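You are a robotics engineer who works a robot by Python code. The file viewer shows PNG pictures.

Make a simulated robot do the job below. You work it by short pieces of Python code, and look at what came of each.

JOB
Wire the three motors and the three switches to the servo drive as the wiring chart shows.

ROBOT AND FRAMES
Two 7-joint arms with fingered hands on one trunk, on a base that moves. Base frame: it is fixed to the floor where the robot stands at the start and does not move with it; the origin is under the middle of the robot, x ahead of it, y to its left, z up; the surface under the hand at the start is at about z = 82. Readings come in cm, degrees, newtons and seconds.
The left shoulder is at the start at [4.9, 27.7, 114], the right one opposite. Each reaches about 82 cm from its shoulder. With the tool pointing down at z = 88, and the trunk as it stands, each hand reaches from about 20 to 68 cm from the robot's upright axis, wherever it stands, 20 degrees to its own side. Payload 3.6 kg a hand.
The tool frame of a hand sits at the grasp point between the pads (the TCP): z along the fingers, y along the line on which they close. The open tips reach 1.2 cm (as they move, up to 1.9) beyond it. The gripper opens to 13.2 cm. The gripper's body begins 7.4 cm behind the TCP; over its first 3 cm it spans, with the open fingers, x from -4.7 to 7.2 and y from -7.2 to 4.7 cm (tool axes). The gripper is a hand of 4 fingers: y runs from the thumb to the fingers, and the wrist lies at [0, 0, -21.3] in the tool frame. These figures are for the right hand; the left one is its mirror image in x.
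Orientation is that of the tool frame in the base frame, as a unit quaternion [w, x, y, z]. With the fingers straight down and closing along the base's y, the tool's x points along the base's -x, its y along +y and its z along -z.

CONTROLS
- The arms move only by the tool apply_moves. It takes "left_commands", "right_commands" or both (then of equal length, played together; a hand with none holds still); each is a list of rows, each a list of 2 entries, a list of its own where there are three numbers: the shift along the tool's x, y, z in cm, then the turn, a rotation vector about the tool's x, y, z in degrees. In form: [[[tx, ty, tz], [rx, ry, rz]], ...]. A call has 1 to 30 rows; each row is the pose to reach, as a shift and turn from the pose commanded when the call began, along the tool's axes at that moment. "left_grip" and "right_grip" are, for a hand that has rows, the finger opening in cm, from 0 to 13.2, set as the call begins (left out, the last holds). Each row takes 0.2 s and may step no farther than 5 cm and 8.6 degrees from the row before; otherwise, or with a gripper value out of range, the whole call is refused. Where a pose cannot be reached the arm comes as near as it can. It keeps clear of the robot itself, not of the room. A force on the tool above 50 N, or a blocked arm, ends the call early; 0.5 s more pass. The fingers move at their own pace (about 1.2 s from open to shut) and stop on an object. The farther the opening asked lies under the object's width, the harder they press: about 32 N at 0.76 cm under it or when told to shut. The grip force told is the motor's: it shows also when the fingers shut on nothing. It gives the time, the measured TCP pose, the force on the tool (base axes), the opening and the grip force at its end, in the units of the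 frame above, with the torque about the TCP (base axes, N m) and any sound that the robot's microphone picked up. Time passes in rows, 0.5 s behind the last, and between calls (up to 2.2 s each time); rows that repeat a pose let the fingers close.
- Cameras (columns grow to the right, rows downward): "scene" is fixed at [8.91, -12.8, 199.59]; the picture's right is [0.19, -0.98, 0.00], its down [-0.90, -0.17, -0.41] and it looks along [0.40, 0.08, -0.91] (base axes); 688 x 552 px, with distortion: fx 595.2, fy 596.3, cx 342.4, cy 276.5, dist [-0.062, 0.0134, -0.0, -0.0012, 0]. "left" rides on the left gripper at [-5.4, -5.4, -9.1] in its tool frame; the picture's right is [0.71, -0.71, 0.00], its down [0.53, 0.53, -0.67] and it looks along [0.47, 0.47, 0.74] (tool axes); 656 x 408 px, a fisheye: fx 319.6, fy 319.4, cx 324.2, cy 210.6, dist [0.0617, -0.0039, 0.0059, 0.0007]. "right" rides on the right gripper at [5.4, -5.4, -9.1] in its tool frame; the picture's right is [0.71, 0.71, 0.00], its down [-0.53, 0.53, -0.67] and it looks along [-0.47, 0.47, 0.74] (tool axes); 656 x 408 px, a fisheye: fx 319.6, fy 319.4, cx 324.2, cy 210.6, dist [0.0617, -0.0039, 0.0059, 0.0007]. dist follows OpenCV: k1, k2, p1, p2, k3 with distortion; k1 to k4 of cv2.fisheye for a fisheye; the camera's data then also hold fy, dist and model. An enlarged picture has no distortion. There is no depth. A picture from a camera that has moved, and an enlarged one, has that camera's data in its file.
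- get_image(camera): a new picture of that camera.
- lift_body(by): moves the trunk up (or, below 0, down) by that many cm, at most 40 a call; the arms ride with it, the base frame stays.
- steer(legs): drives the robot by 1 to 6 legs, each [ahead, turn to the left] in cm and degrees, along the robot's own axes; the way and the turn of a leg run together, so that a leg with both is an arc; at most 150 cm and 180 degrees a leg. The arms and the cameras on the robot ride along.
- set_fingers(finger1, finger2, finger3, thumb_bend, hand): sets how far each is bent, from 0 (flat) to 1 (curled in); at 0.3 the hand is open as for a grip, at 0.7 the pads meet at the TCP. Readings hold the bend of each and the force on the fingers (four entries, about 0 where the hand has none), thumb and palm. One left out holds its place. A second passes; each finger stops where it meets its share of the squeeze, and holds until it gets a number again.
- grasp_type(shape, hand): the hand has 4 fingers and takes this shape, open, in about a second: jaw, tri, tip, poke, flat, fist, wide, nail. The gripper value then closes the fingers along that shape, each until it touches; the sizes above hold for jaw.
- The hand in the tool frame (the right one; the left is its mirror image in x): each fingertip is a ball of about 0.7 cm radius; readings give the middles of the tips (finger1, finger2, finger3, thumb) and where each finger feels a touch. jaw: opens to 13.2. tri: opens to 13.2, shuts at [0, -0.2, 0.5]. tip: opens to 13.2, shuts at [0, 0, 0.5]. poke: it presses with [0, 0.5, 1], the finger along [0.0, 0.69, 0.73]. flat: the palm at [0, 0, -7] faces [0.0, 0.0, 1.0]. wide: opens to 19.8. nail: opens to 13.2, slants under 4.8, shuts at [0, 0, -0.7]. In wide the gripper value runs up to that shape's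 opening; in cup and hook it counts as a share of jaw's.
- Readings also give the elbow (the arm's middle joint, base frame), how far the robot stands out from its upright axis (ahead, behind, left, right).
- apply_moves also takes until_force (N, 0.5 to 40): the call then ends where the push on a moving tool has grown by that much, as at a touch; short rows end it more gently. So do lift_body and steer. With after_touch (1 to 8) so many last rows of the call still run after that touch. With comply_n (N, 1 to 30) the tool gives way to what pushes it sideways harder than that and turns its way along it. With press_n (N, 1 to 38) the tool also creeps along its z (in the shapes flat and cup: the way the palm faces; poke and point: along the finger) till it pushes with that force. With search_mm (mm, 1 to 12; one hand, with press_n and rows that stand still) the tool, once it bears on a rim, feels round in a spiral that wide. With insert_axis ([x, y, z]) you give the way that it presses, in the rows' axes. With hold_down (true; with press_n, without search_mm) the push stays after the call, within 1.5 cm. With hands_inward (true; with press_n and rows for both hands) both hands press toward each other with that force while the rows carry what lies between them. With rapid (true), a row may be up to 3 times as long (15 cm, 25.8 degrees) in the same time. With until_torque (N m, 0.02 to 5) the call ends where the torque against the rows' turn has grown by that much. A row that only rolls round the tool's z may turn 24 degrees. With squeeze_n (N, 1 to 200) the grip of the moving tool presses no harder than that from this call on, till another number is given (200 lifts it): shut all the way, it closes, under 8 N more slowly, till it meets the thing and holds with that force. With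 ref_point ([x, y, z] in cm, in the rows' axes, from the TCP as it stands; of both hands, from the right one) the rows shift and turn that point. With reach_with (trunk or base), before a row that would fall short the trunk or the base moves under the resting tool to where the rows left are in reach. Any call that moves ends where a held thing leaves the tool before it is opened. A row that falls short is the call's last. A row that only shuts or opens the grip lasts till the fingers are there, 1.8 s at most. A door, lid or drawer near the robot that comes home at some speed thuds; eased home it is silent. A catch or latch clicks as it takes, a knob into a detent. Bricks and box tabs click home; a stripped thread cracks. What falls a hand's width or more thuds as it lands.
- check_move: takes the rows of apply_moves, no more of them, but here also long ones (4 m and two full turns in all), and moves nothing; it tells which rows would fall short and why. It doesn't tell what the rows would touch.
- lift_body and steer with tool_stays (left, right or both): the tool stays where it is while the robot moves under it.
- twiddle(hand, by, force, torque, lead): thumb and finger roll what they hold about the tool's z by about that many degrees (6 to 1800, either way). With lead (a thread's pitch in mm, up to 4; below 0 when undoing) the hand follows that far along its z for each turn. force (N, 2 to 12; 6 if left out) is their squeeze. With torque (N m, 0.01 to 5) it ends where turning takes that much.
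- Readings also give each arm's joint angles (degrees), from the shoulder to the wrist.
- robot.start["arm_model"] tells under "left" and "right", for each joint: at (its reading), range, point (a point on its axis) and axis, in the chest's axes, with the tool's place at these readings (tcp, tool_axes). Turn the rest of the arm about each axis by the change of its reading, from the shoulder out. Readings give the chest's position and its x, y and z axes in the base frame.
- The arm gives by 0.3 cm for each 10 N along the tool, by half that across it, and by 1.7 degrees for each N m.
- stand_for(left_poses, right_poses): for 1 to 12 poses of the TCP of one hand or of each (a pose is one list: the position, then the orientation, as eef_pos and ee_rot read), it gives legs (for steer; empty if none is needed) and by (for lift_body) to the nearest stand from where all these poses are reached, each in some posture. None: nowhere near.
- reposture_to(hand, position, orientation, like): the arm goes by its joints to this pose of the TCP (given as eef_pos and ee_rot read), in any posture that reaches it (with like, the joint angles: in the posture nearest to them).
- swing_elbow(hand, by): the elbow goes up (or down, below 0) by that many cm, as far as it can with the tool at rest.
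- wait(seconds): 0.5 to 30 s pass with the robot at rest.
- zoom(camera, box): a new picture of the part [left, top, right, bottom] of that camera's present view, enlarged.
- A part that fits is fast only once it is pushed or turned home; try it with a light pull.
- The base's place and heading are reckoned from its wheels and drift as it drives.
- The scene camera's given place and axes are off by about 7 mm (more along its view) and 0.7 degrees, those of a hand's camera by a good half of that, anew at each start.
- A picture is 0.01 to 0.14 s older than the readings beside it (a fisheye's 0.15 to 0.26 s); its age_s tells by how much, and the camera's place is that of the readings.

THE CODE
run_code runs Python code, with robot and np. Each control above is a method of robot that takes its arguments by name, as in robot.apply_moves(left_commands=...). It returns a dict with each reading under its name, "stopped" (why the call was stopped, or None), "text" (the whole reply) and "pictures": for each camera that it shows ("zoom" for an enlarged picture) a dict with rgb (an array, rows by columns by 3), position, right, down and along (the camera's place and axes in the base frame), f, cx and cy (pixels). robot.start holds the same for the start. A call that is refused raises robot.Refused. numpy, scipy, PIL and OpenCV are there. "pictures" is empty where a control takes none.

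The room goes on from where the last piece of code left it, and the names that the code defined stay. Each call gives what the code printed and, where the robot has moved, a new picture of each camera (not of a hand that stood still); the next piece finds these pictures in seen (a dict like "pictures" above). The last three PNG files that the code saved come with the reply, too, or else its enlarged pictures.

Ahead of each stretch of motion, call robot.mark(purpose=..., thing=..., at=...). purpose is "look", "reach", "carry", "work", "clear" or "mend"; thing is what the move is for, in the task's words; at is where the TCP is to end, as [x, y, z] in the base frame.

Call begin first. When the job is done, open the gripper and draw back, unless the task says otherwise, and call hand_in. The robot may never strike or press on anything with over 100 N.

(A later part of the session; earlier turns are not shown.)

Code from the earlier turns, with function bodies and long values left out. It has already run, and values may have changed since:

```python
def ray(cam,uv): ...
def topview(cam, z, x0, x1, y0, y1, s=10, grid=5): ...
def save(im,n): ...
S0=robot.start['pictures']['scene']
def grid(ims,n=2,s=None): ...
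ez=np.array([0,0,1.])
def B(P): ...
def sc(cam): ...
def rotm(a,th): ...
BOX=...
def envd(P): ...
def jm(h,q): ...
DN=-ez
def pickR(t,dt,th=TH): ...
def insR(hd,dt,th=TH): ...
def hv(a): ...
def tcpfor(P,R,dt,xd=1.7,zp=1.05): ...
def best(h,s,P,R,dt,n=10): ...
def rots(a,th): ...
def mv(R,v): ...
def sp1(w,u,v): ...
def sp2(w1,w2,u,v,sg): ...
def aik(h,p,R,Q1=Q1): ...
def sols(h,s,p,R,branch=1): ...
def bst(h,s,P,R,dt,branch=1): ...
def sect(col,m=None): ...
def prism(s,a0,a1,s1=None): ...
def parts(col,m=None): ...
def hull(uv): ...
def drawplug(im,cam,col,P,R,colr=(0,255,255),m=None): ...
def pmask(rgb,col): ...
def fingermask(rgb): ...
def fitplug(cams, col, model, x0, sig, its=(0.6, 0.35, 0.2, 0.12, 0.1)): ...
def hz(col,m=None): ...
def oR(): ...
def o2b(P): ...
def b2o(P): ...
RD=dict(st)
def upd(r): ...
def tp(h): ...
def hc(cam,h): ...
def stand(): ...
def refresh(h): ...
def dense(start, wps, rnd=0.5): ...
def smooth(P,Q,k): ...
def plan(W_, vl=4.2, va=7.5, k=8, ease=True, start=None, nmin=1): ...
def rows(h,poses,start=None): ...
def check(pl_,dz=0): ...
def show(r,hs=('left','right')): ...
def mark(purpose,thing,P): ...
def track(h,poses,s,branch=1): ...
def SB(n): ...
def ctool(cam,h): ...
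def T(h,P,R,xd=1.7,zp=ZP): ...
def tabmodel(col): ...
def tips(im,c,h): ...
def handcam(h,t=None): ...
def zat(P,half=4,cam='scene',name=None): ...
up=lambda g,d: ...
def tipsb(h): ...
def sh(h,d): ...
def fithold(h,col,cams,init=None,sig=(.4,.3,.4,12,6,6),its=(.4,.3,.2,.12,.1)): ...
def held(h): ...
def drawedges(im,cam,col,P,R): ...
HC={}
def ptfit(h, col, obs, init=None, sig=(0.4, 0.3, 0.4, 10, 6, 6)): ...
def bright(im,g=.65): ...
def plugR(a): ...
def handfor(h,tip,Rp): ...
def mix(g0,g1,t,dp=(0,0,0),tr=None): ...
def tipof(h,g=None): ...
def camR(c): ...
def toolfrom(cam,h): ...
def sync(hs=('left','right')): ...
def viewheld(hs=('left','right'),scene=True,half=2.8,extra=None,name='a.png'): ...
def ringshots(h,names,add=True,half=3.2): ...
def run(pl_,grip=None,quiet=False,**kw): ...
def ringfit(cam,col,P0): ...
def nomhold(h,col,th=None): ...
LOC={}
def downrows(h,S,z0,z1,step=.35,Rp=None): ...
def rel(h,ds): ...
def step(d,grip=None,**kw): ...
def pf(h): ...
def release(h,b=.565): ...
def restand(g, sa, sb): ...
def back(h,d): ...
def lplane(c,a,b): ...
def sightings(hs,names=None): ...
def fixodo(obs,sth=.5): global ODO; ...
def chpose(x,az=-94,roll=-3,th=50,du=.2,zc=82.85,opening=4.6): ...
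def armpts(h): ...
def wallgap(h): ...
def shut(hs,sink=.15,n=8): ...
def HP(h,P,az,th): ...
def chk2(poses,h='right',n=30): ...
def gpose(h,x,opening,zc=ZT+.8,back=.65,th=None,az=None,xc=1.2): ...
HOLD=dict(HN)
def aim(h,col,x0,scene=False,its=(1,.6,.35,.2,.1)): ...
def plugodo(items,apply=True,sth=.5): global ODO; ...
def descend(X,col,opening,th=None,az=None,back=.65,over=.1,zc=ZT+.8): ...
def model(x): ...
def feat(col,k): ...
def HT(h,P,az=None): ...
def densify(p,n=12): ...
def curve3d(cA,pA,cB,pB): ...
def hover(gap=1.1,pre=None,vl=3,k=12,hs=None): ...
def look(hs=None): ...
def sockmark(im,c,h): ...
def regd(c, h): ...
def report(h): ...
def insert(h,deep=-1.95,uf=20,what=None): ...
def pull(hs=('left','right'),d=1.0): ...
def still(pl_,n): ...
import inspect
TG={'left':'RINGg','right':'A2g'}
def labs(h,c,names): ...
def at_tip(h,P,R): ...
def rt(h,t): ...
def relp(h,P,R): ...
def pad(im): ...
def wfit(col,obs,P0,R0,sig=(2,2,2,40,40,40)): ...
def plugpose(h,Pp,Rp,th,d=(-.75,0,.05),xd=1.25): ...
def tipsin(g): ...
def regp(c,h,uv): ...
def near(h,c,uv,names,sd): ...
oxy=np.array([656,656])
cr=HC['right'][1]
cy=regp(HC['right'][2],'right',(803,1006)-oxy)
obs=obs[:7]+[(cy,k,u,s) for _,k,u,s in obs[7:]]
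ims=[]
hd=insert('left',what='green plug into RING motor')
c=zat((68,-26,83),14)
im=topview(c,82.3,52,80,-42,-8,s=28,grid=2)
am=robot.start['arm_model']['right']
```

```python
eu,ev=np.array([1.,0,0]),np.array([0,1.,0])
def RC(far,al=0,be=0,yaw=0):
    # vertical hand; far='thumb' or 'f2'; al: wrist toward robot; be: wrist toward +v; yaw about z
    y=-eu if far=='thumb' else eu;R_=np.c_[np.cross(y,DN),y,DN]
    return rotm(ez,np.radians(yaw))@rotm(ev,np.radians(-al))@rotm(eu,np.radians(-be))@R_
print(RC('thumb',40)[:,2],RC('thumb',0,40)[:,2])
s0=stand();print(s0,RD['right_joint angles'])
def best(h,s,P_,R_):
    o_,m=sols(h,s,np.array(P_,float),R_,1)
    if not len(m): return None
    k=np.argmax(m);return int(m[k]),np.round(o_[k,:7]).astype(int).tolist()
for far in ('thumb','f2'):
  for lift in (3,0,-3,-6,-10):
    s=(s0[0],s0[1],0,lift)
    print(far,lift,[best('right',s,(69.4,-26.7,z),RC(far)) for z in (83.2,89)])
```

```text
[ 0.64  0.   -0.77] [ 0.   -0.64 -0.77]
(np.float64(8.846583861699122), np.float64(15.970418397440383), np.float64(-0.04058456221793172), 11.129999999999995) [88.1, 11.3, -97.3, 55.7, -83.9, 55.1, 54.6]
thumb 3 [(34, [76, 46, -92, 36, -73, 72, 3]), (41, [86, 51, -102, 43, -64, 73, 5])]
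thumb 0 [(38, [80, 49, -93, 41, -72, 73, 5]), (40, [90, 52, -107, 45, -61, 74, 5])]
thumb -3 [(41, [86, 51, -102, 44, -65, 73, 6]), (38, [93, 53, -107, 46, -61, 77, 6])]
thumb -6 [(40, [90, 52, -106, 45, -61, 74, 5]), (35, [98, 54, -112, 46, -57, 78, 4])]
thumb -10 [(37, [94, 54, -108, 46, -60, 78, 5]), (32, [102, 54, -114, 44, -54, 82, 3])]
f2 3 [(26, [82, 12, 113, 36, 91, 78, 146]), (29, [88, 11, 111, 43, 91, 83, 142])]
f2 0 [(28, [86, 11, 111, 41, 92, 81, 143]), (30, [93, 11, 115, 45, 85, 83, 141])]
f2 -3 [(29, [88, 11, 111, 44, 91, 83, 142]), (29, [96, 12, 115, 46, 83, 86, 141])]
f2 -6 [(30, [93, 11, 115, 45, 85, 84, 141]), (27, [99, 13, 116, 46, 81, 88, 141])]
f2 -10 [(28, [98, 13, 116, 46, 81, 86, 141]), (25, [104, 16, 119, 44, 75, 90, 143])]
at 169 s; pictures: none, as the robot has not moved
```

```python
for lift in (11.2,8,6):
    s=(s0[0],s0[1],0,lift);print(lift,[best('right',s,(69.4,-26.7,z),RC('thumb',0,0,-12)) for z in (82.2,89)])
print(chk2([(np.array([69.4,-26.7,100]),RC('thumb',0,0,-12)),(np.array([69.4,-26.7,82.2]),RC('thumb',0,0,-12))]))
KP=[(70,-22,105),(70,-17,122),(70,-15,138),(55,-12,139),(42,2,139),(35.5,22,139),(35.5,22,127),(35.5,12,122),(35.5,0,112),(35.5,-10,98),(35.5,-15,83)]
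for lift in (11.2,4):
  s=(s0[0],s0[1],0,lift);print('lift',lift)
  for P_ in KP:
    res=[]
    for al in (0,15,30,45,60,75):
        for be in (-30,0,30,60):
            b=best('right',s,P_,RC('thumb',al,be))
            if b and b[0]>12 and b[1][2]<0: res.append((b[0],al,be))
    print(P_,[(a,b,m) for m,a,b in res])
```

```text
11.2 [None, (29, [74, 12, 89, 31, 115, 82, -18])]
8 [None, (35, [76, 47, -90, 38, -75, 73, 16])]
6 [(23, [72, 14, 88, 26, 116, 80, -15]), (38, [78, 49, -89, 41, -76, 75, 18])]
right hand would fall short: row 2 (row 2: the arm is stretched; short by 4.4 cm and 0.0 degrees; the last pose is in reach with the trunk moved by -5.0 cm; with reach_with the robot looks for a place from which the rows are in re
lift 11.2
(70, -22, 105) [(0, -30, 21), (0, 0, 37), (0, 30, 31), (0, 60, 20), (15, -30, 51), (15, 0, 51), (15, 30, 37), (15, 60, 22), (30, -30, 67), (30, 0, 54), (30, 30, 40), (30, 60, 23), (45, -30, 60), (45, 0, 37), (45, 30, 31), (45, 60, 22), (60, -30, 55), (60, 60, 22), (75, 60, 26)]
(70, -17, 122) [(0, -30, 13), (0, 0, 20), (15, -30, 41), (15, 0, 38), (15, 30, 28), (15, 60, 16), (30, -30, 57), (30, 0, 48), (30, 30, 33), (30, 60, 18), (45, -30, 56), (45, 0, 44), (45, 30, 35), (45, 60, 20), (60, -30, 47), (60, 0, 33), (60, 30, 33), (60, 60, 19), (75, 60, 20)]
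(70, -15, 138) [(30, -30, 40), (30, 0, 36), (30, 30, 26), (45, -30, 55), (45, 0, 45), (45, 30, 32), (45, 60, 17), (60, -30, 58), (60, 0, 47), (60, 30, 35), (60, 60, 18), (75, -30, 48), (75, 0, 34), (75, 30, 33), (75, 60, 18)]
(55, -12, 139) [(0, -30, 20), (0, 0, 13), (15, -30, 32), (15, 0, 21), (15, 30, 15), (30, -30, 42), (30, 0, 28), (30, 30, 17), (45, -30, 37), (45, 0, 31), (45, 30, 19), (60, 0, 19), (60, 30, 20), (75, 30, 14)]
(42, 2, 139) [(0, -30, 33), (0, 0, 16), (15, -30, 32), (15, 0, 20), (30, -30, 23), (30, 0, 22), (45, 0, 19)]
(35.5, 22, 139) [(0, -30, 39), (0, 0, 17), (15, -30, 38), (15, 0, 18), (30, -30, 32), (30, 0, 18), (45, -30, 24), (45, 0, 17), (60, -30, 16), (60, 0, 14)]
(35.5, 22, 127) [(0, -30, 28), (0, 0, 31), (15, -30, 22), (15, 0, 30), (15, 30, 13), (30, -30, 15), (30, 0, 27), (45, 0, 24)]
(35.5, 12, 122) [(0, 0, 26), (0, 30, 21), (15, 0, 18), (15, 30, 21), (30, 30, 20)]
(35.5, 0, 112) [(0, 30, 16), (0, 60, 26), (15, 60, 25), (30, 60, 21), (45, 60, 14)]
(35.5, -10, 98) [(0, 60, 21), (15, 60, 18), (30, 60, 16)]
(35.5, -15, 83) [(0, -30, 24), (0, 0, 13), (0, 30, 19), (0, 60, 17), (15, 30, 13), (15, 60, 15), (30, 60, 15), (45, 30, 15), (45, 60, 21), (60, 0, 15), (60, 30, 21), (60, 60, 23), (75, -30, 28), (75, 0, 25), (75, 30, 30)]
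lift 4
(70, -22, 105) [(0, -30, 17), (0, 0, 31), (0, 30, 26), (0, 60, 18), (15, -30, 46), (15, 0, 46), (15, 30, 33), (15, 60, 20), (30, -30, 62), (30, 0, 55), (30, 30, 38), (30, 60, 21), (45, -30, 59), (45, 0, 42), (45, 30, 37), (45, 60, 21), (60, -30, 52), (60, 0, 21), (60, 30, 22), (60, 60, 20), (75, 60, 25)]
(70, -17, 122) [(15, -30, 31), (15, 0, 31), (15, 30, 24), (15, 60, 14), (30, -30, 49), (30, 0, 44), (30, 30, 31), (30, 60, 17), (45, -30, 61), (45, 0, 50), (45, 30, 35), (45, 60, 18), (60, -30, 51), (60, 0, 38), (60, 30, 35), (60, 60, 18), (75, 0, 20), (75, 30, 26)]
(70, -15, 138) [(30, 0, 27), (45, -30, 45), (45, 0, 38), (45, 30, 29), (60, -30, 59), (60, 0, 47), (60, 30, 32), (75, -30, 57), (75, 0, 45), (75, 30, 33)]
(55, -12, 139) [(15, -30, 22), (15, 0, 15), (30, -30, 32), (30, 0, 21), (45, -30, 43), (45, 0, 27), (45, 30, 15), (60, -30, 38), (60, 0, 31), (60, 30, 17), (75, 0, 19), (75, 30, 17)]
(42, 2, 139) [(0, -30, 24), (15, -30, 29), (30, -30, 34), (30, 0, 15), (45, -30, 27), (45, 0, 18), (60, -30, 17), (60, 0, 19)]
(35.5, 22, 139) [(0, -30, 31), (15, -30, 31), (30, -30, 31), (45, -30, 30), (60, -30, 28), (75, -30, 20)]
(35.5, 22, 127) [(0, -30, 38), (0, 0, 23), (15, -30, 31), (15, 0, 23), (30, -30, 24), (30, 0, 22), (45, -30, 17), (45, 0, 20), (60, 0, 16)]
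(35.5, 12, 122) [(0, -30, 20), (0, 0, 30), (0, 30, 14), (15, -30, 13), (15, 0, 27), (15, 30, 14), (30, 0, 19), (30, 30, 14)]
(35.5, 0, 112) [(0, 30, 19), (0, 60, 18), (15, 60, 18), (30, 60, 17), (45, 60, 16), (60, 60, 15)]
(35.5, -10, 98) [(0, 60, 15)]
(35.5, -15, 83) [(0, -30, 15), (0, 60, 18), (15, 60, 16), (30, 60, 13), (45, 60, 16), (60, 60, 22), (75, 30, 14)]
at 169 s; pictures: scene
```

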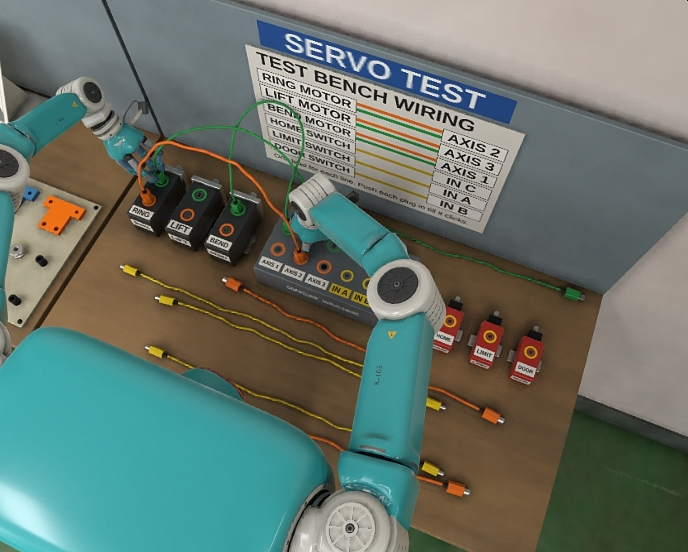

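```python
pl,Rl=tp('left');pr,Rr=tp('right')
RK=RC('thumb',0,0,-10)
gk=(np.array([67.3,-27.2,101.]),RK)
Wr=[(pr+[-.2,-.3,3.2],Rr),(pr+[-1,-2.5,7.5],Rr),mix((pr,Rr),gk,.3,dp=(-2,0,7.5)),gk]
bl=lambda d:(pl-Rl[:,2]*d,Rl)
Wl=[bl(3.2),bl(8),(bl(14)[0]+[-2,0,1],Rl),(np.array([57,66.,106]),Rl)]
p2=still(plan({'left':Wl,'right':Wr},vl=4,k=7),2);c=check(p2);print(c,len(p2['left']))
print(np.array([p for p,R in p2['right']]).round(1).tolist())
if c.startswith('every'):
    mark('clear','green plugs of the RING motor',Wr[1][0])
    r=run(p2,grip={'left':4.0,'right':4.0})
```

```text
every row is in reach 18
[[63.5, 18.8, 90.5], [63.5, 18.8, 90.5], [63.5, 18.7, 92.0], [63.1, 17.9, 94.8], [62.7, 16.1, 97.5], [62.6, 13.0, 99.0], [62.6, 9.4, 99.9], [62.7, 5.9, 100.8], [63.1, 2.3, 101.1], [63.6, -1.4, 101.1], [64.1, -5.1, 101.1], [64.7, -8.8, 101.1], [65.2, -12.5, 101.1], [65.7, -16.1, 101.1], [66.2, -19.8, 101.0], [66.8, -23.5, 101.0], [67.1, -26.1, 101.0], [67.3, -27.2, 101.0]]
left t 175.0 tcp [ 56.99  66.05 106.3 ] F [ 0.3   0.98 -0.5 ] w 4.07 ff [0.1, 0.0, 0.0, 0.0, 0.0, 0.0] q [83, 78, -100, 56, -35, 85, -65] err [-0.01  0.05  0.3 ] [-0.22 -0.4  -0.07]
right t 175.0 tcp [ 67.2  -27.21 101.08] F [ 0.61 -0.48 -0.3 ] w 4.0 ff [0.1, 0.0, 0.1, 0.0, 0.0, 0.0] q [85, 57, -95, 54, -71, 77, 20] err [-0.1  -0.01  0.08] [-0.01 -0.16 -0.18]
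at 175 s; pictures: scene, right, left
```

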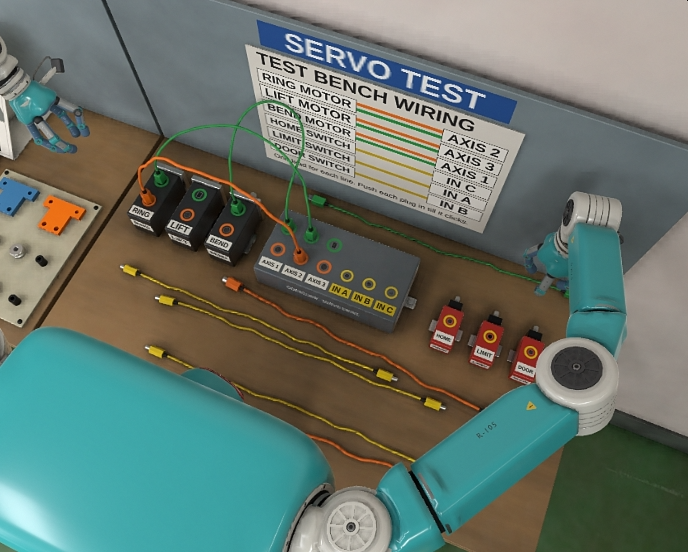

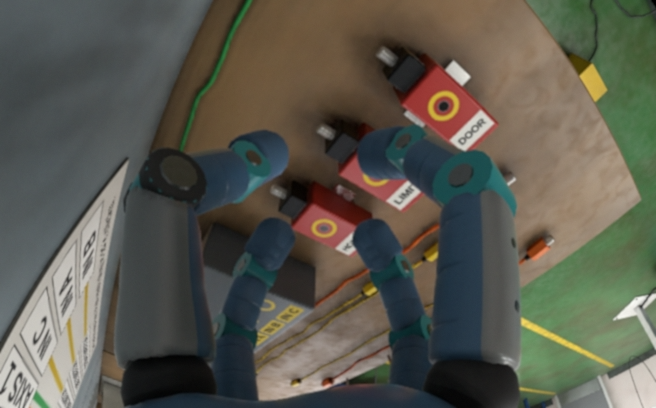

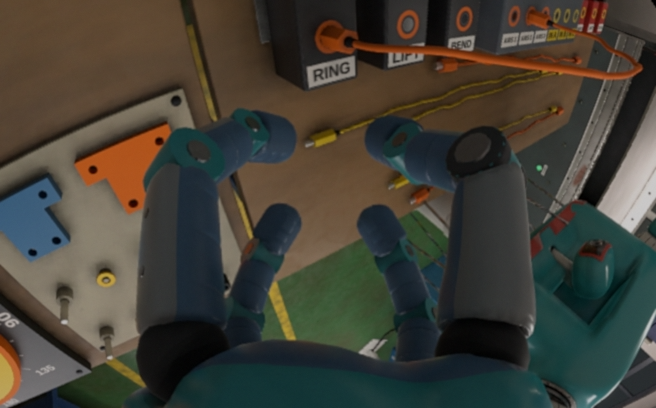

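```python
cs=sc(S0)
def onz(c,uv,z):
    d_=ray(c,np.array(uv,float))[0];return c['position']+d_*(z-c['position'][2])/d_[2]
print(onz(cs,(25,158),82),onz(cs,(0,160),82),BOX)
save(bright(S0['rgb'] if 'rgb' in S0 else robot.start['pictures']['scene']['rgb']),'a.png')
print(armpts('left')[0],handcam('left')['position'])
```

```text
[59.61 93.38 82.  ] [56.77 98.82 82.  ] [([19.1, -42.5, 78], [78, 140, 82]), ([78.2, -42.5, 70], [82, 140, 128]), ([52.3, -4, 80], [67.5, 26.8, 89.3]), ([53.4, 51.9, 80], [67.6, 57.9, 89.3]), ([53.4, 42.4, 80], [67.6, 48.4, 89.3]), ([53.4, 32.9, 80], [67.6, 38.9, 89.3]), ([66.4, 51.4, 80], [67.6, 58.4, 89.8]), ([66.4, 41.9, 80], [67.6, 48.9, 89.8]), ([66.4, 32.4, 80], [67.6, 39.4, 89.8]), ([53, -16.2, 80], [62.5, -12.0, 86.15]), ([53, -24.700000000000003, 80], [62.5, -20.5, 86.15]), ([53, -33.2, 80], [62.5, -29.0, 86.15])]
[[ 10.89  37.39 123.33]
 [ 12.88  43.67 125.01]
 [ 17.37  51.68 126.89]
 [ 30.22  69.28 130.05]
 [ 38.83  73.58 129.08]
 [ 57.56  77.05 124.53]
 [ 57.41  74.2  119.82]] [ 64.53  70.41 114.25]
at 175 s; pictures: a.png
```

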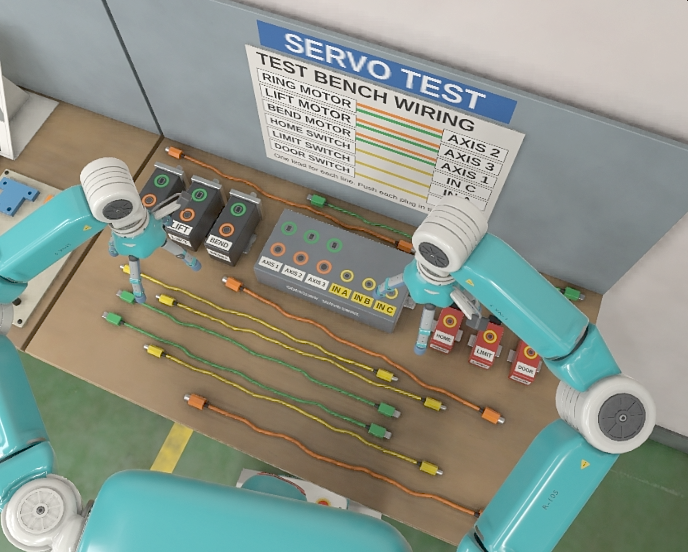

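```python
mark('reach','last green lead by the wall',(69.4,-27.2,83.2))
r=upd(robot.grasp_type(shape='tip',hand='right'));print(RD['right_fingertips'],RD['right_width'])
r=upd(robot.lift_body(by=-8));sync(['left','right']);print(r['stopped'],stand(),tp('left')[0],tp('right')[0],RD['right_fingertips'])
c2=zat((74,-27,82),9,'right');c=handcam('right')
im=topview(c,82.25,56,80,-40,-14,s=26,grid=2);save(bright(im),'a.png')
print(tipsb('right'),wallgap('right'))
```

```text
[[9.26, -0.02, -0.6], [0.01, 7.22, 0.61], [-8.89, 0.05, -0.45], [0.01, -7.15, 0.49]] 12.65
None (np.float64(8.846583861699122), np.float64(15.970418397440383), np.float64(-0.04058456221793172), 2.819999999999993) [56.98 66.14 98.23] [ 67.15 -27.37  93.27] [[9.51, 0.06, -0.94], [0.02, 7.26, 0.41], [-9.58, -0.04, -0.91], [-0.02, -7.3, 0.49]]
[[ 65.43 -36.72  94.18]
 [ 60.   -26.12  92.82]
 [ 68.85 -17.94  94.2 ]
 [ 74.34 -28.62  92.81]] (np.float64(6.892082383139837), array([ 38.57, -30.85, 118.14]), array([ 67.09, -27.41, 114.55]))
at 177 s; pictures: scene, right, left, a.png
```

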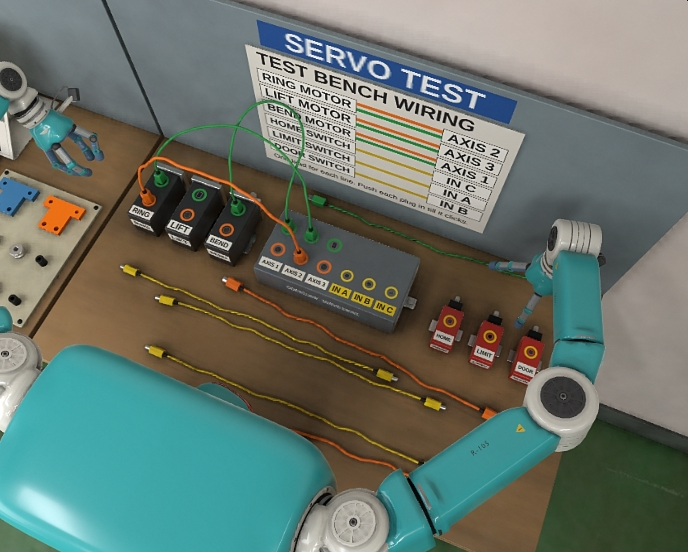

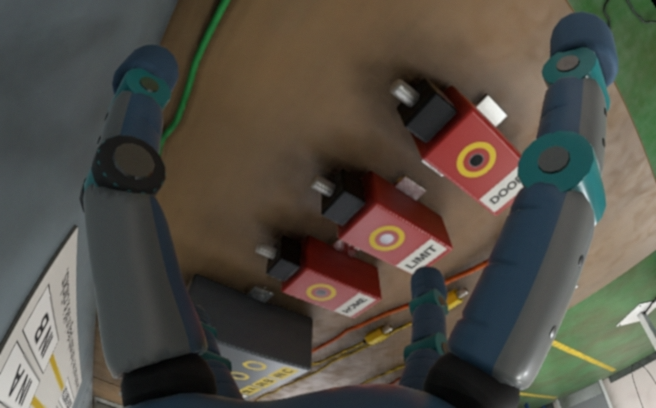

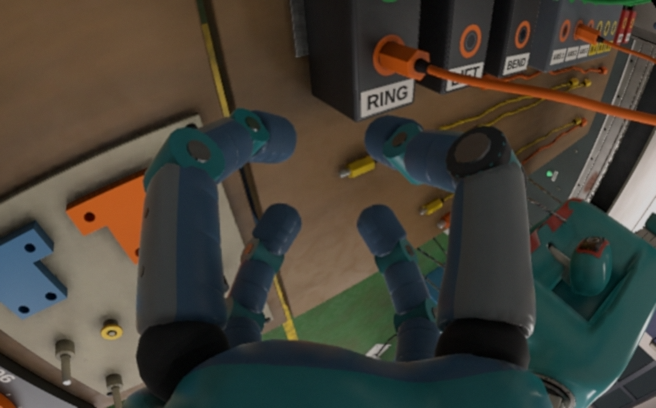

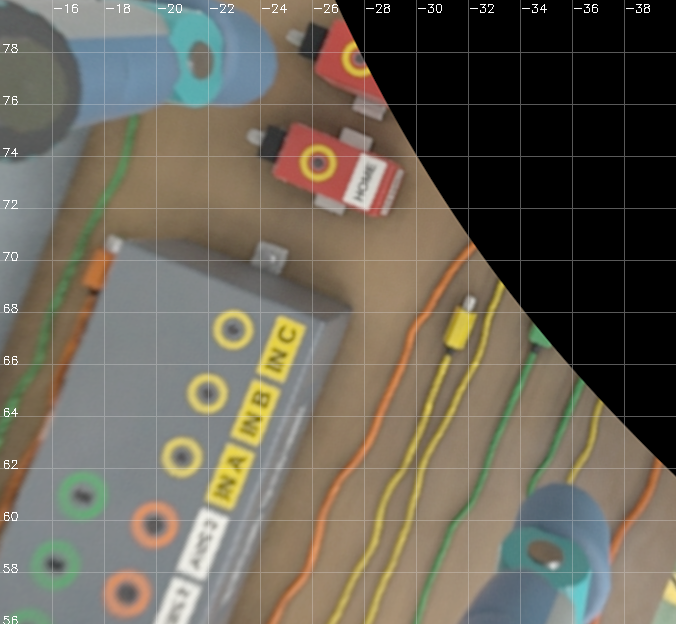

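```python
c=hc(robot.get_image(camera='right')['pictures']['right'],'right')
im=topview(c,82.25,56,80,-40,-14,s=26,grid=2);save(bright(im),'a.png')
```

```text
at 177 s; pictures: a.png
```

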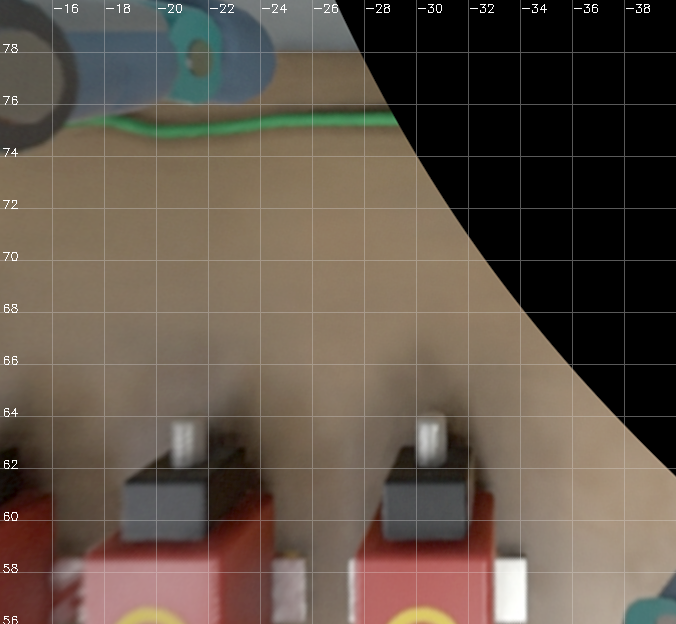

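```python
gk=(np.array([69.35,-27.3,83.2]),RK)
p2=plan({'right':[(np.array([69.3,-27.3,88.5]),RK),up(gk,1.6)]},vl=2,k=5)
p2['right']+=[up(gk,z) for z in (1.2,.8,.4,.1,-.15)]
c=check(p2);print(c,len(p2['right']))
if c.startswith('every'):
    mark('reach','last green lead by the wall',gk[0]);r=run(p2,until_force=4)
    print(tipsb('right'),wallgap('right'))
    c2=zat((75.5,-28,82.5),4,'right');c1=zat((72,-27,82.5),8)
    save(grid([pad(tips(bright(c['rgb']),c,'right')) for c in (c1,c2)],2),'a.png')
```

```text
every row is in reach 12
right_touch [None, [-0.06, 7.3, 1.08], None, [0.08, -7.3, 1.14]]
right t 182.3 tcp [ 69.39 -27.09  83.04] F [ 0.38 -0.33  2.7 ] w 13.07 ff [0.1, 1.7, 0.1, 0.0, 0.6, 0.0] q [74, 45, -83, 34, -80, 74, 12] err [ 0.04  0.21 -0.01] [-0.   -0.21 -0.12]
[[ 67.66 -36.44  83.98]
 [ 62.14 -25.78  82.56]
 [ 71.11 -17.66  83.96]
 [ 76.58 -28.35  82.58]] (np.float64(5.217821679850843), array([ 41.34, -25.43, 111.5 ]), array([ 69.33, -27.12, 104.33]))
at 182 s; pictures: scene, right, a.png
```

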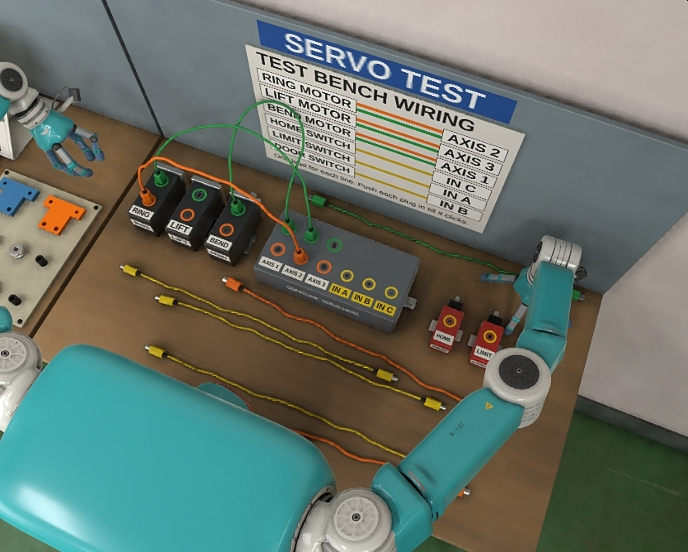

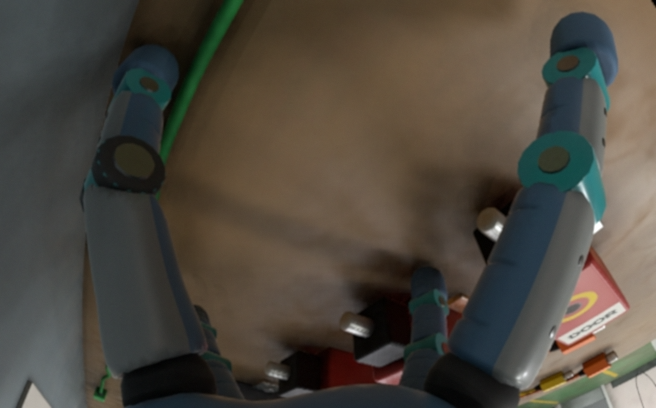

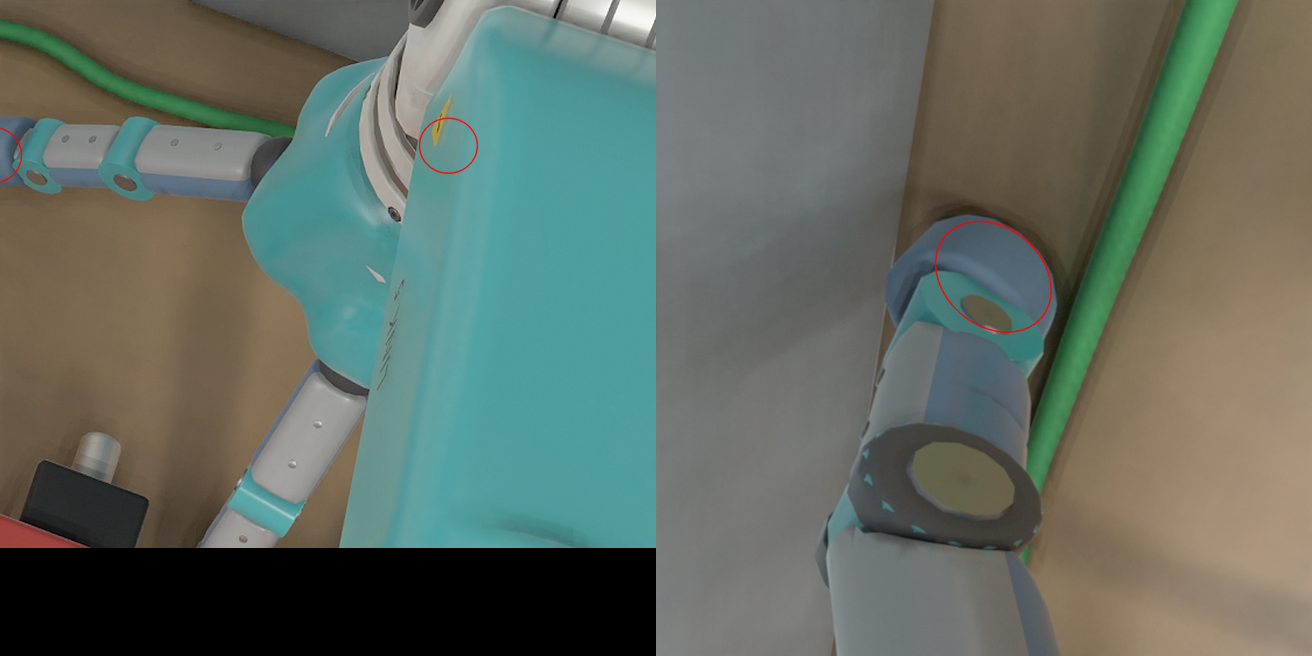

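```python
mark('reach','last green lead by the wall',tp('right')[0])
r=step({'right':[[0,0,0]]*7},grip={'right':2.0},press_n=2)
print(tipsb('right'),RD.get('right_touch'))
c2=zat((69.5,-27,82.5),5,'right');c1=zat((70,-27,82.5),12)
save(grid([pad(tips(bright(c['rgb']),c,'right')) for c in (c1,c2)],2),'a.png')
```

```text
left_mean force [0.13, -0.17, 0.11]
right_mean force [-0.74, 0.11, 3.65]
right t 184.2 tcp [ 69.37 -27.19  83.34] F [-1.11  0.89  2.8 ] w 3.17 ff [0.0, 3.1, 0.0, 0.0, 0.1, 0.0]
[[ 67.65 -36.54  84.27]
 [ 67.14 -26.8   82.74]
 [ 71.09 -17.76  84.26]
 [ 71.95 -27.55  82.73]] [None, [0.06, 2.1, 1.31], None, None]
at 185 s; pictures: scene, right, a.png
```

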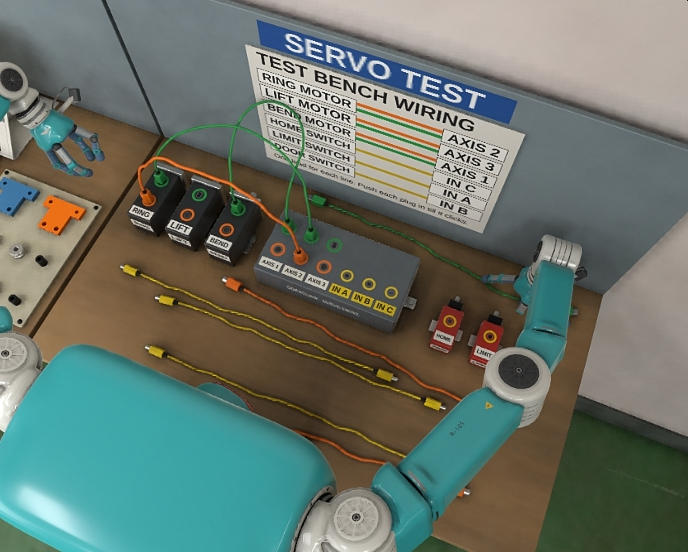

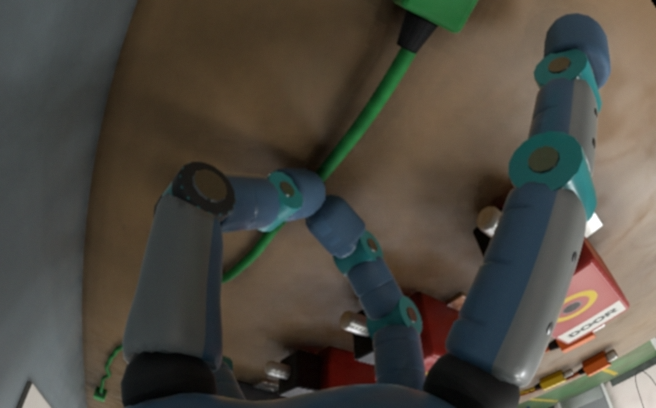

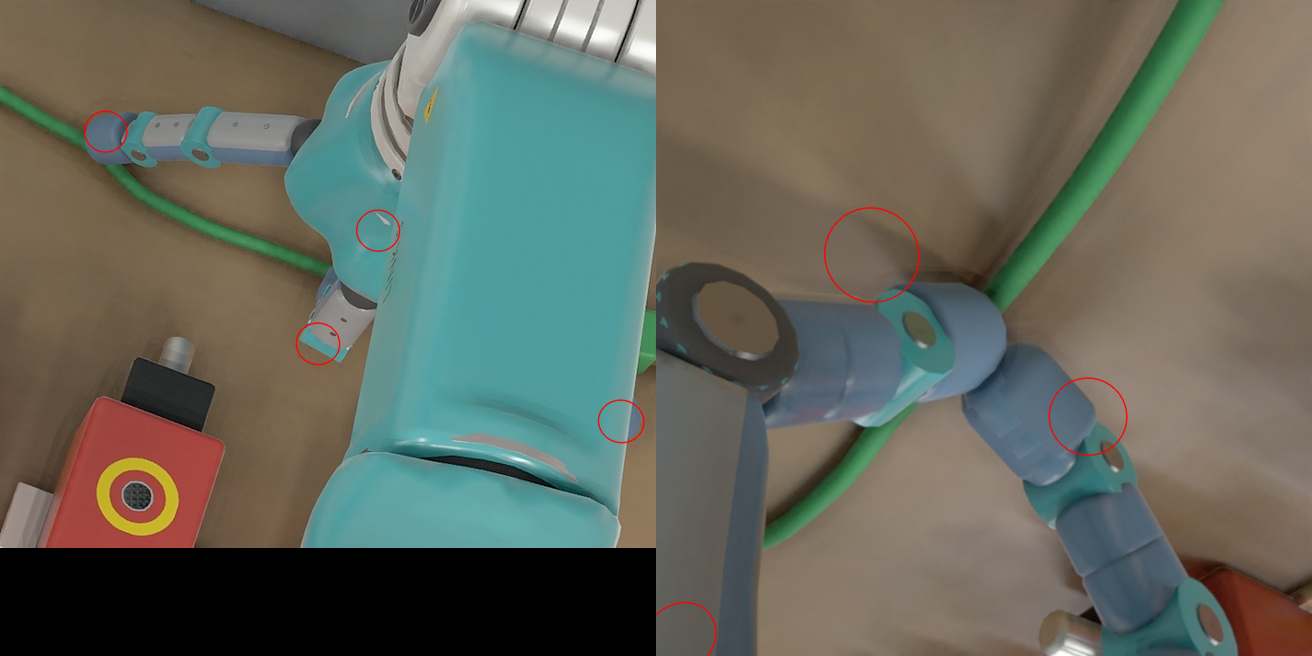

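```python
r=upd(robot.wait(seconds=.5));sync(['right']);print(tipsb('right'),RD['right_fingertips'],RD['right_finger forces'],RD['right_width'],RD.get('right_touch'),B(RD['right_contact_force']),tp('right')[0])
c2=zat((69.5,-27,82.5),3.5,'right');c=hc(robot.get_image(camera='right')['pictures']['right'],'right')
im=topview(c,82.25,62,78,-36,-20,s=41,grid=2)
save(grid([pad(tips(bright(c2['rgb']),c2,'right')),pad(bright(im))],2),'a.png')
```

```text
[[ 67.63 -36.59  84.35]
 [ 67.79 -26.88  82.82]
 [ 71.03 -17.72  84.29]
 [ 71.   -27.39  82.84]] [[9.59, 0.02, -1.02], [0.01, 1.56, 0.54], [-9.58, -0.04, -0.91], [-0.05, -1.69, 0.52]] [0.0, 0.0, 0.0, 0.0, 0.4, 0.0] 1.86 [None, None, None, [0.12, -1.65, 1.32]] [ 0.65 -0.17  1.1 ] [ 69.32 -27.15  83.36]
at 185 s; pictures: scene, a.png
```

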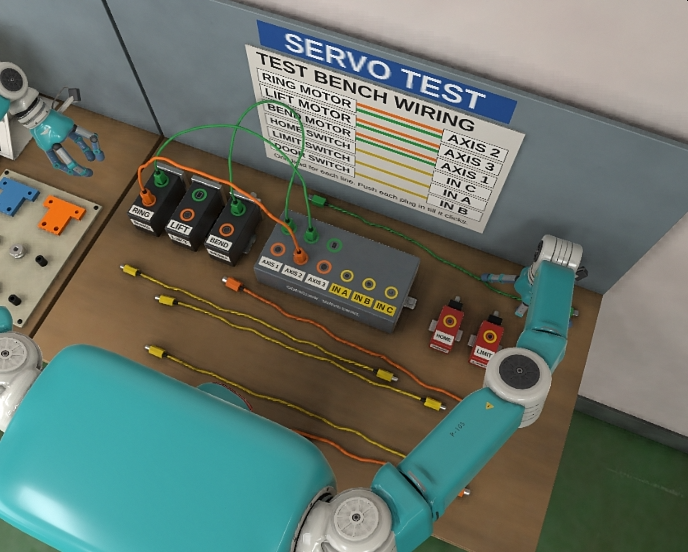

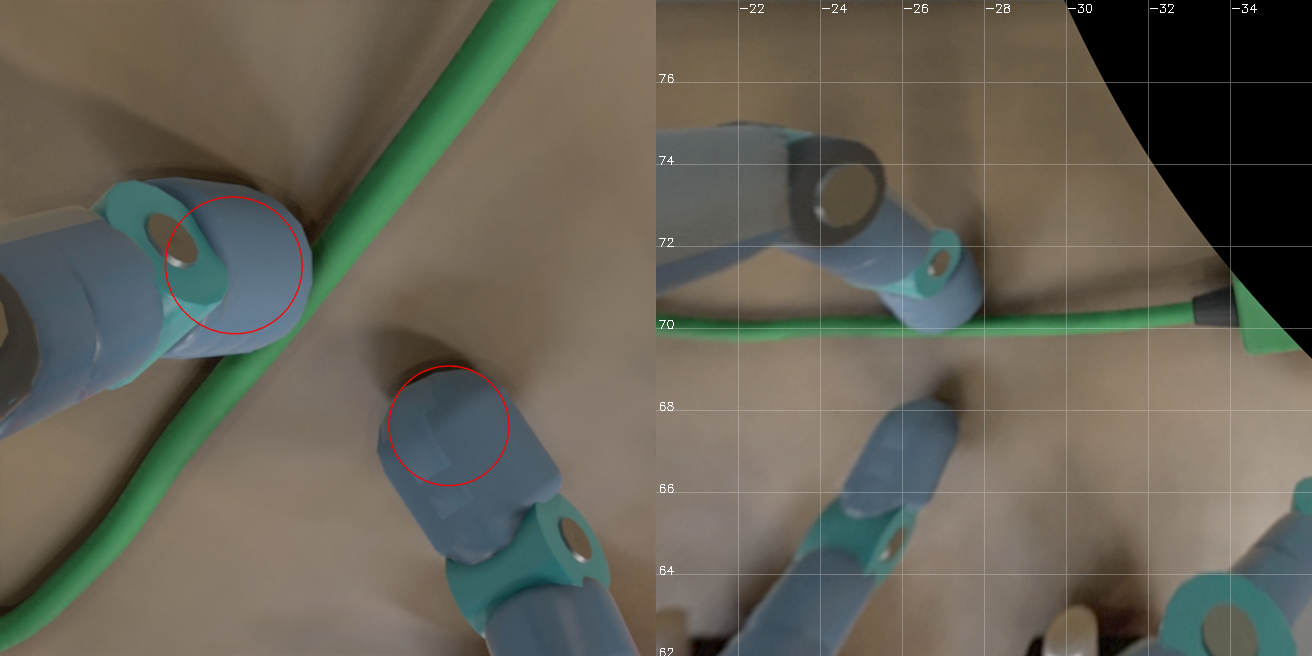

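```python
r=step({'right':[[0,0,-.15]]*6},grip={'right':0},press_n=5,squeeze_n=9)
print(tipsb('right'),RD['right_fingertips'],RD.get('right_touch'))
r=upd(robot.wait(seconds=.5));sync(['right']);print(RD['right_fingertips'],RD['right_finger forces'],RD['right_width'],RD.get('right_touch'),B(RD['right_contact_force']))
c2=zat((69.5,-27,82.5),2.5,'right');ims=[pad(tips(bright(c2['rgb']),c2,'right'))]
if RD['right_finger forces'][1]>2:
    mark('carry','last green lead',(35.5,1,83))
    r=step({'right':[[0,0,.5],[0,0,1.2],[0,0,2.1],[0,0,3]]});print(RD['right_fingertips'],RD.get('right_touch'))
    c2=zat(tp('right')[0]+[0,0,-1],2.5,'right');ims.append(pad(tips(bright(c2['rgb']),c2,'right')))
save(grid(ims,len(ims)),'a.png')
```

```text
left_mean force [0.29, -0.1, -0.23]
right_mean force [-1.09, 0.26, 6.35]
right t 186.9 tcp [ 69.3  -27.18  83.57] F [-2.59  0.16  8.2 ] w 0.01 ff [0.1, 0.0, 0.1, 0.1, 0.0, 0.0]
[[ 67.65 -36.29  84.13]
 [ 68.8  -27.06  82.78]
 [ 70.95 -18.24  84.06]
 [ 69.34 -27.2   83.08]] [[9.26, 0.02, -0.59], [-0.03, 0.51, 0.79], [-9.09, -0.05, -0.46], [0.02, -0.04, 0.49]] [None, None, None, [0.12, -1.65, 1.32]]
[[8.35, 0.01, -0.01], [-0.03, 0.51, 0.79], [-8.39, -0.1, -0.06], [0.02, -0.04, 0.49]] [0.1, 0.0, 0.0, 0.0, 0.0, 0.1] 0.01 [None, None, None, [0.12, -1.65, 1.32]] [-2.42 -0.62  8.6 ]
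at 187 s; pictures: scene, right, a.png
```

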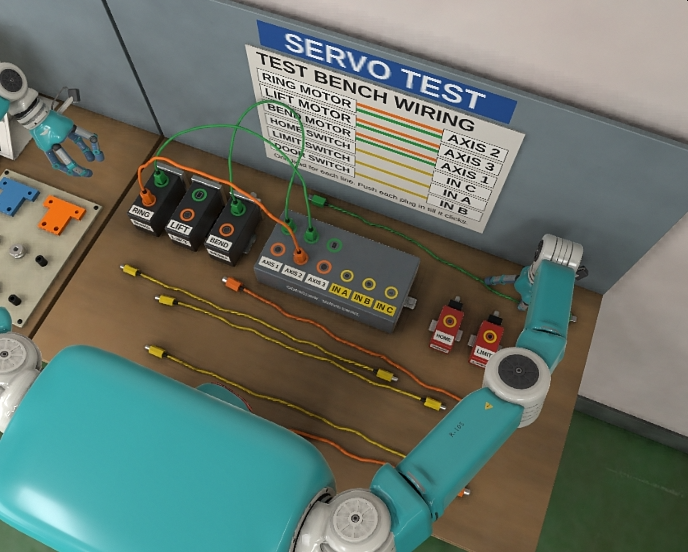

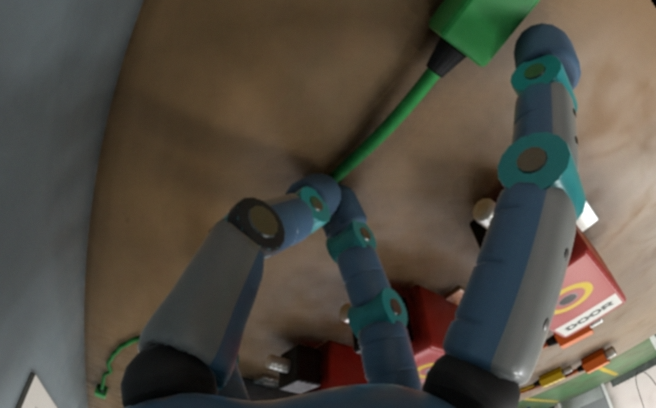

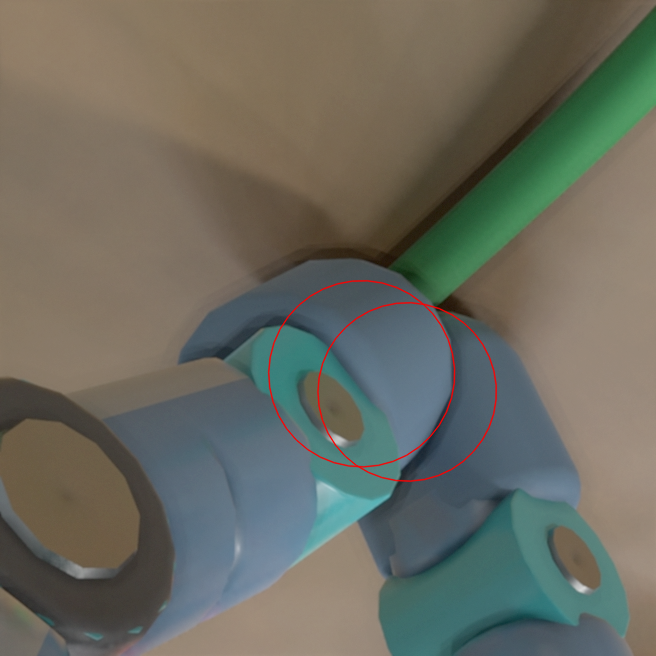

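```python
c2=zat((69.5,-35.5,82.8),3.5,'right');c1=zat((69.5,-36,82.8),4)
x,k,e,sd=fitplug([c2],'g',tabmodel('g'),np.array([69.3,-36,-95.]),np.array([1,1,8]),its=(1.5,1,.6,.35,.2,.1));print(x,k,e,sd)
XR=x
save(grid([pad(drawplug(bright(c['rgb']),c,'g',*tabmodel('g')(x)[:2])) for c in (c1,c2)],2),'a.png')
s=stand();print(s)
for lift in (2.8,0,-3):
  for al,be in ((0,0),(0,6),(3,6),(5,6),(7,6)):
    print(lift,al,be,best('right',(s[0],s[1],0,lift),(x[0],x[1]+.2,83.2),RC('thumb',al,be,x[2]+90)))
```

```text
[ 69.51 -35.47 -85.2 ] 41 0.005308022814654054 [0.01 0.01 0.49]
(np.float64(8.846583861699122), np.float64(15.970418397440383), np.float64(-0.04058456221793172), 2.8400000000000034)
2.8 0 0 None
2.8 0 6 None
2.8 3 6 (25, [74, 21, 88, 27, 113, 78, -39])
2.8 5 6 (32, [74, 18, 90, 34, 114, 78, -43])
2.8 7 6 (37, [74, 16, 91, 40, 115, 77, -46])
0 0 0 None
0 0 6 (16, [76, 26, 89, 18, 109, 81, -34])
0 3 6 (31, [76, 19, 90, 33, 110, 81, -42])
0 5 6 (36, [76, 54, -91, 39, -77, 68, -5])
0 7 6 (41, [76, 56, -92, 43, -78, 65, -3])
-3 0 0 None
-3 0 6 (24, [80, 23, 90, 26, 106, 85, -38])
-3 3 6 (34, [80, 54, -91, 37, -77, 73, -6])
-3 5 6 (39, [80, 56, -92, 42, -77, 70, -4])
-3 7 6 (44, [80, 59, -92, 46, -78, 68, -2])
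at 187 s; pictures: a.png
```

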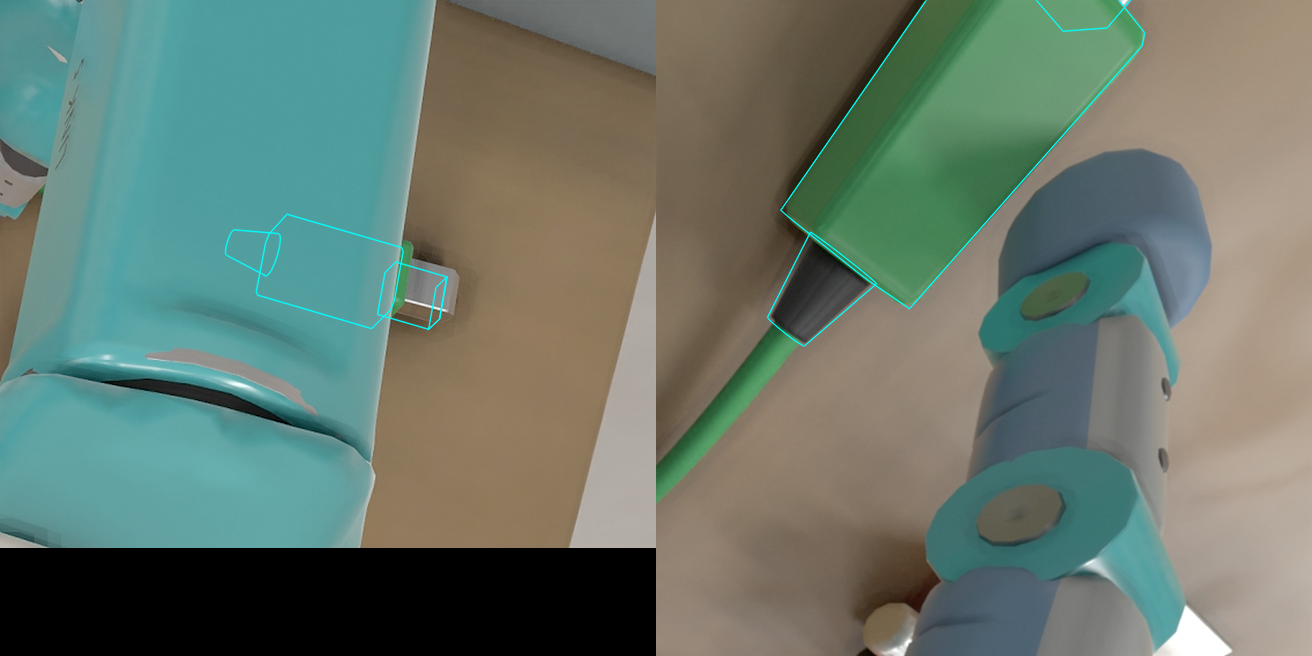

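```python
R2=RC('thumb',5.5,4,1);t=hv(XR[2])
Pc=np.r_[XR[:2],82.98]-t*.35;gP=(Pc-R2[:,2]*.5,R2)
p0=tp('right')
p2=plan({'right':[up(p0,1.0),mix(p0,gP,.6,dp=(0,0,1.1)),up(gP,.7)]},vl=1.4,va=4,k=5)
p2['right']=[up(p0,.3),up(p0,.6)]+p2['right']+[up(gP,.3),up(gP,0),up(gP,-.1)]
c=check(p2);print(c,len(p2['right']),gP)
if c.startswith('every'):
    mark('reach','plug of the last green lead',gP[0]);r=run(p2,grip={'right':3.6},until_force=6,squeeze_n=200)
    r=upd(robot.wait(seconds=.5));sync(['right'])
    print(tipsb('right'),RD['right_finger forces'],B(RD['right_contact_force']))
    c2=zat(Pc,3,'right');x,k,e,sd=fitplug([c2],'g',tabmodel('g'),XR,np.array([.6,.6,4]),its=(.6,.35,.2,.1));print(x,k,e,sd)
    save(tips(drawplug(bright(c2['rgb']),c2,'g',*tabmodel('g')(x)[:2]),c2,'right'),'a.png')
```

```text
every row is in reach 14 (array([ 69.44, -35.09,  83.48]), array([[ 0.01, -1.  ,  0.1 ],
       [-1.  , -0.02, -0.07],
       [ 0.07, -0.1 , -0.99]]))
STOPPED stopped in row 14 (right hand): the force on the tool changed by as much as was asked; the commanded pose now lies on the row's line, as far along as the tool got
right_touch [None, [-0.36, 2.28, 1.18], None, None]
right t 192.6 tcp [ 69.43 -35.08  83.5 ] F [0.73 0.87 3.9 ] w 3.58 ff [0.0, 4.4, 0.1, 0.0, 0.0, 0.1] q [72, 49, -82, 30, -82, 69, -6] err [-0.01  0.01  0.13] [-0.23  0.28 -0.06]
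[[ 69.54 -44.55  85.14]
 [ 67.19 -35.1   82.88]
 [ 69.29 -25.8   83.61]
 [ 72.01 -35.08  83.3 ]] [0.1, 3.9, 0.0, 0.1, 0.0, 0.0] [0.31 0.47 4.  ]
[  69.31  -35.84 -100.82] 33 0.012721790782667114 [0.01 0.02 0.58]
at 193 s; pictures: scene, right, a.png
```

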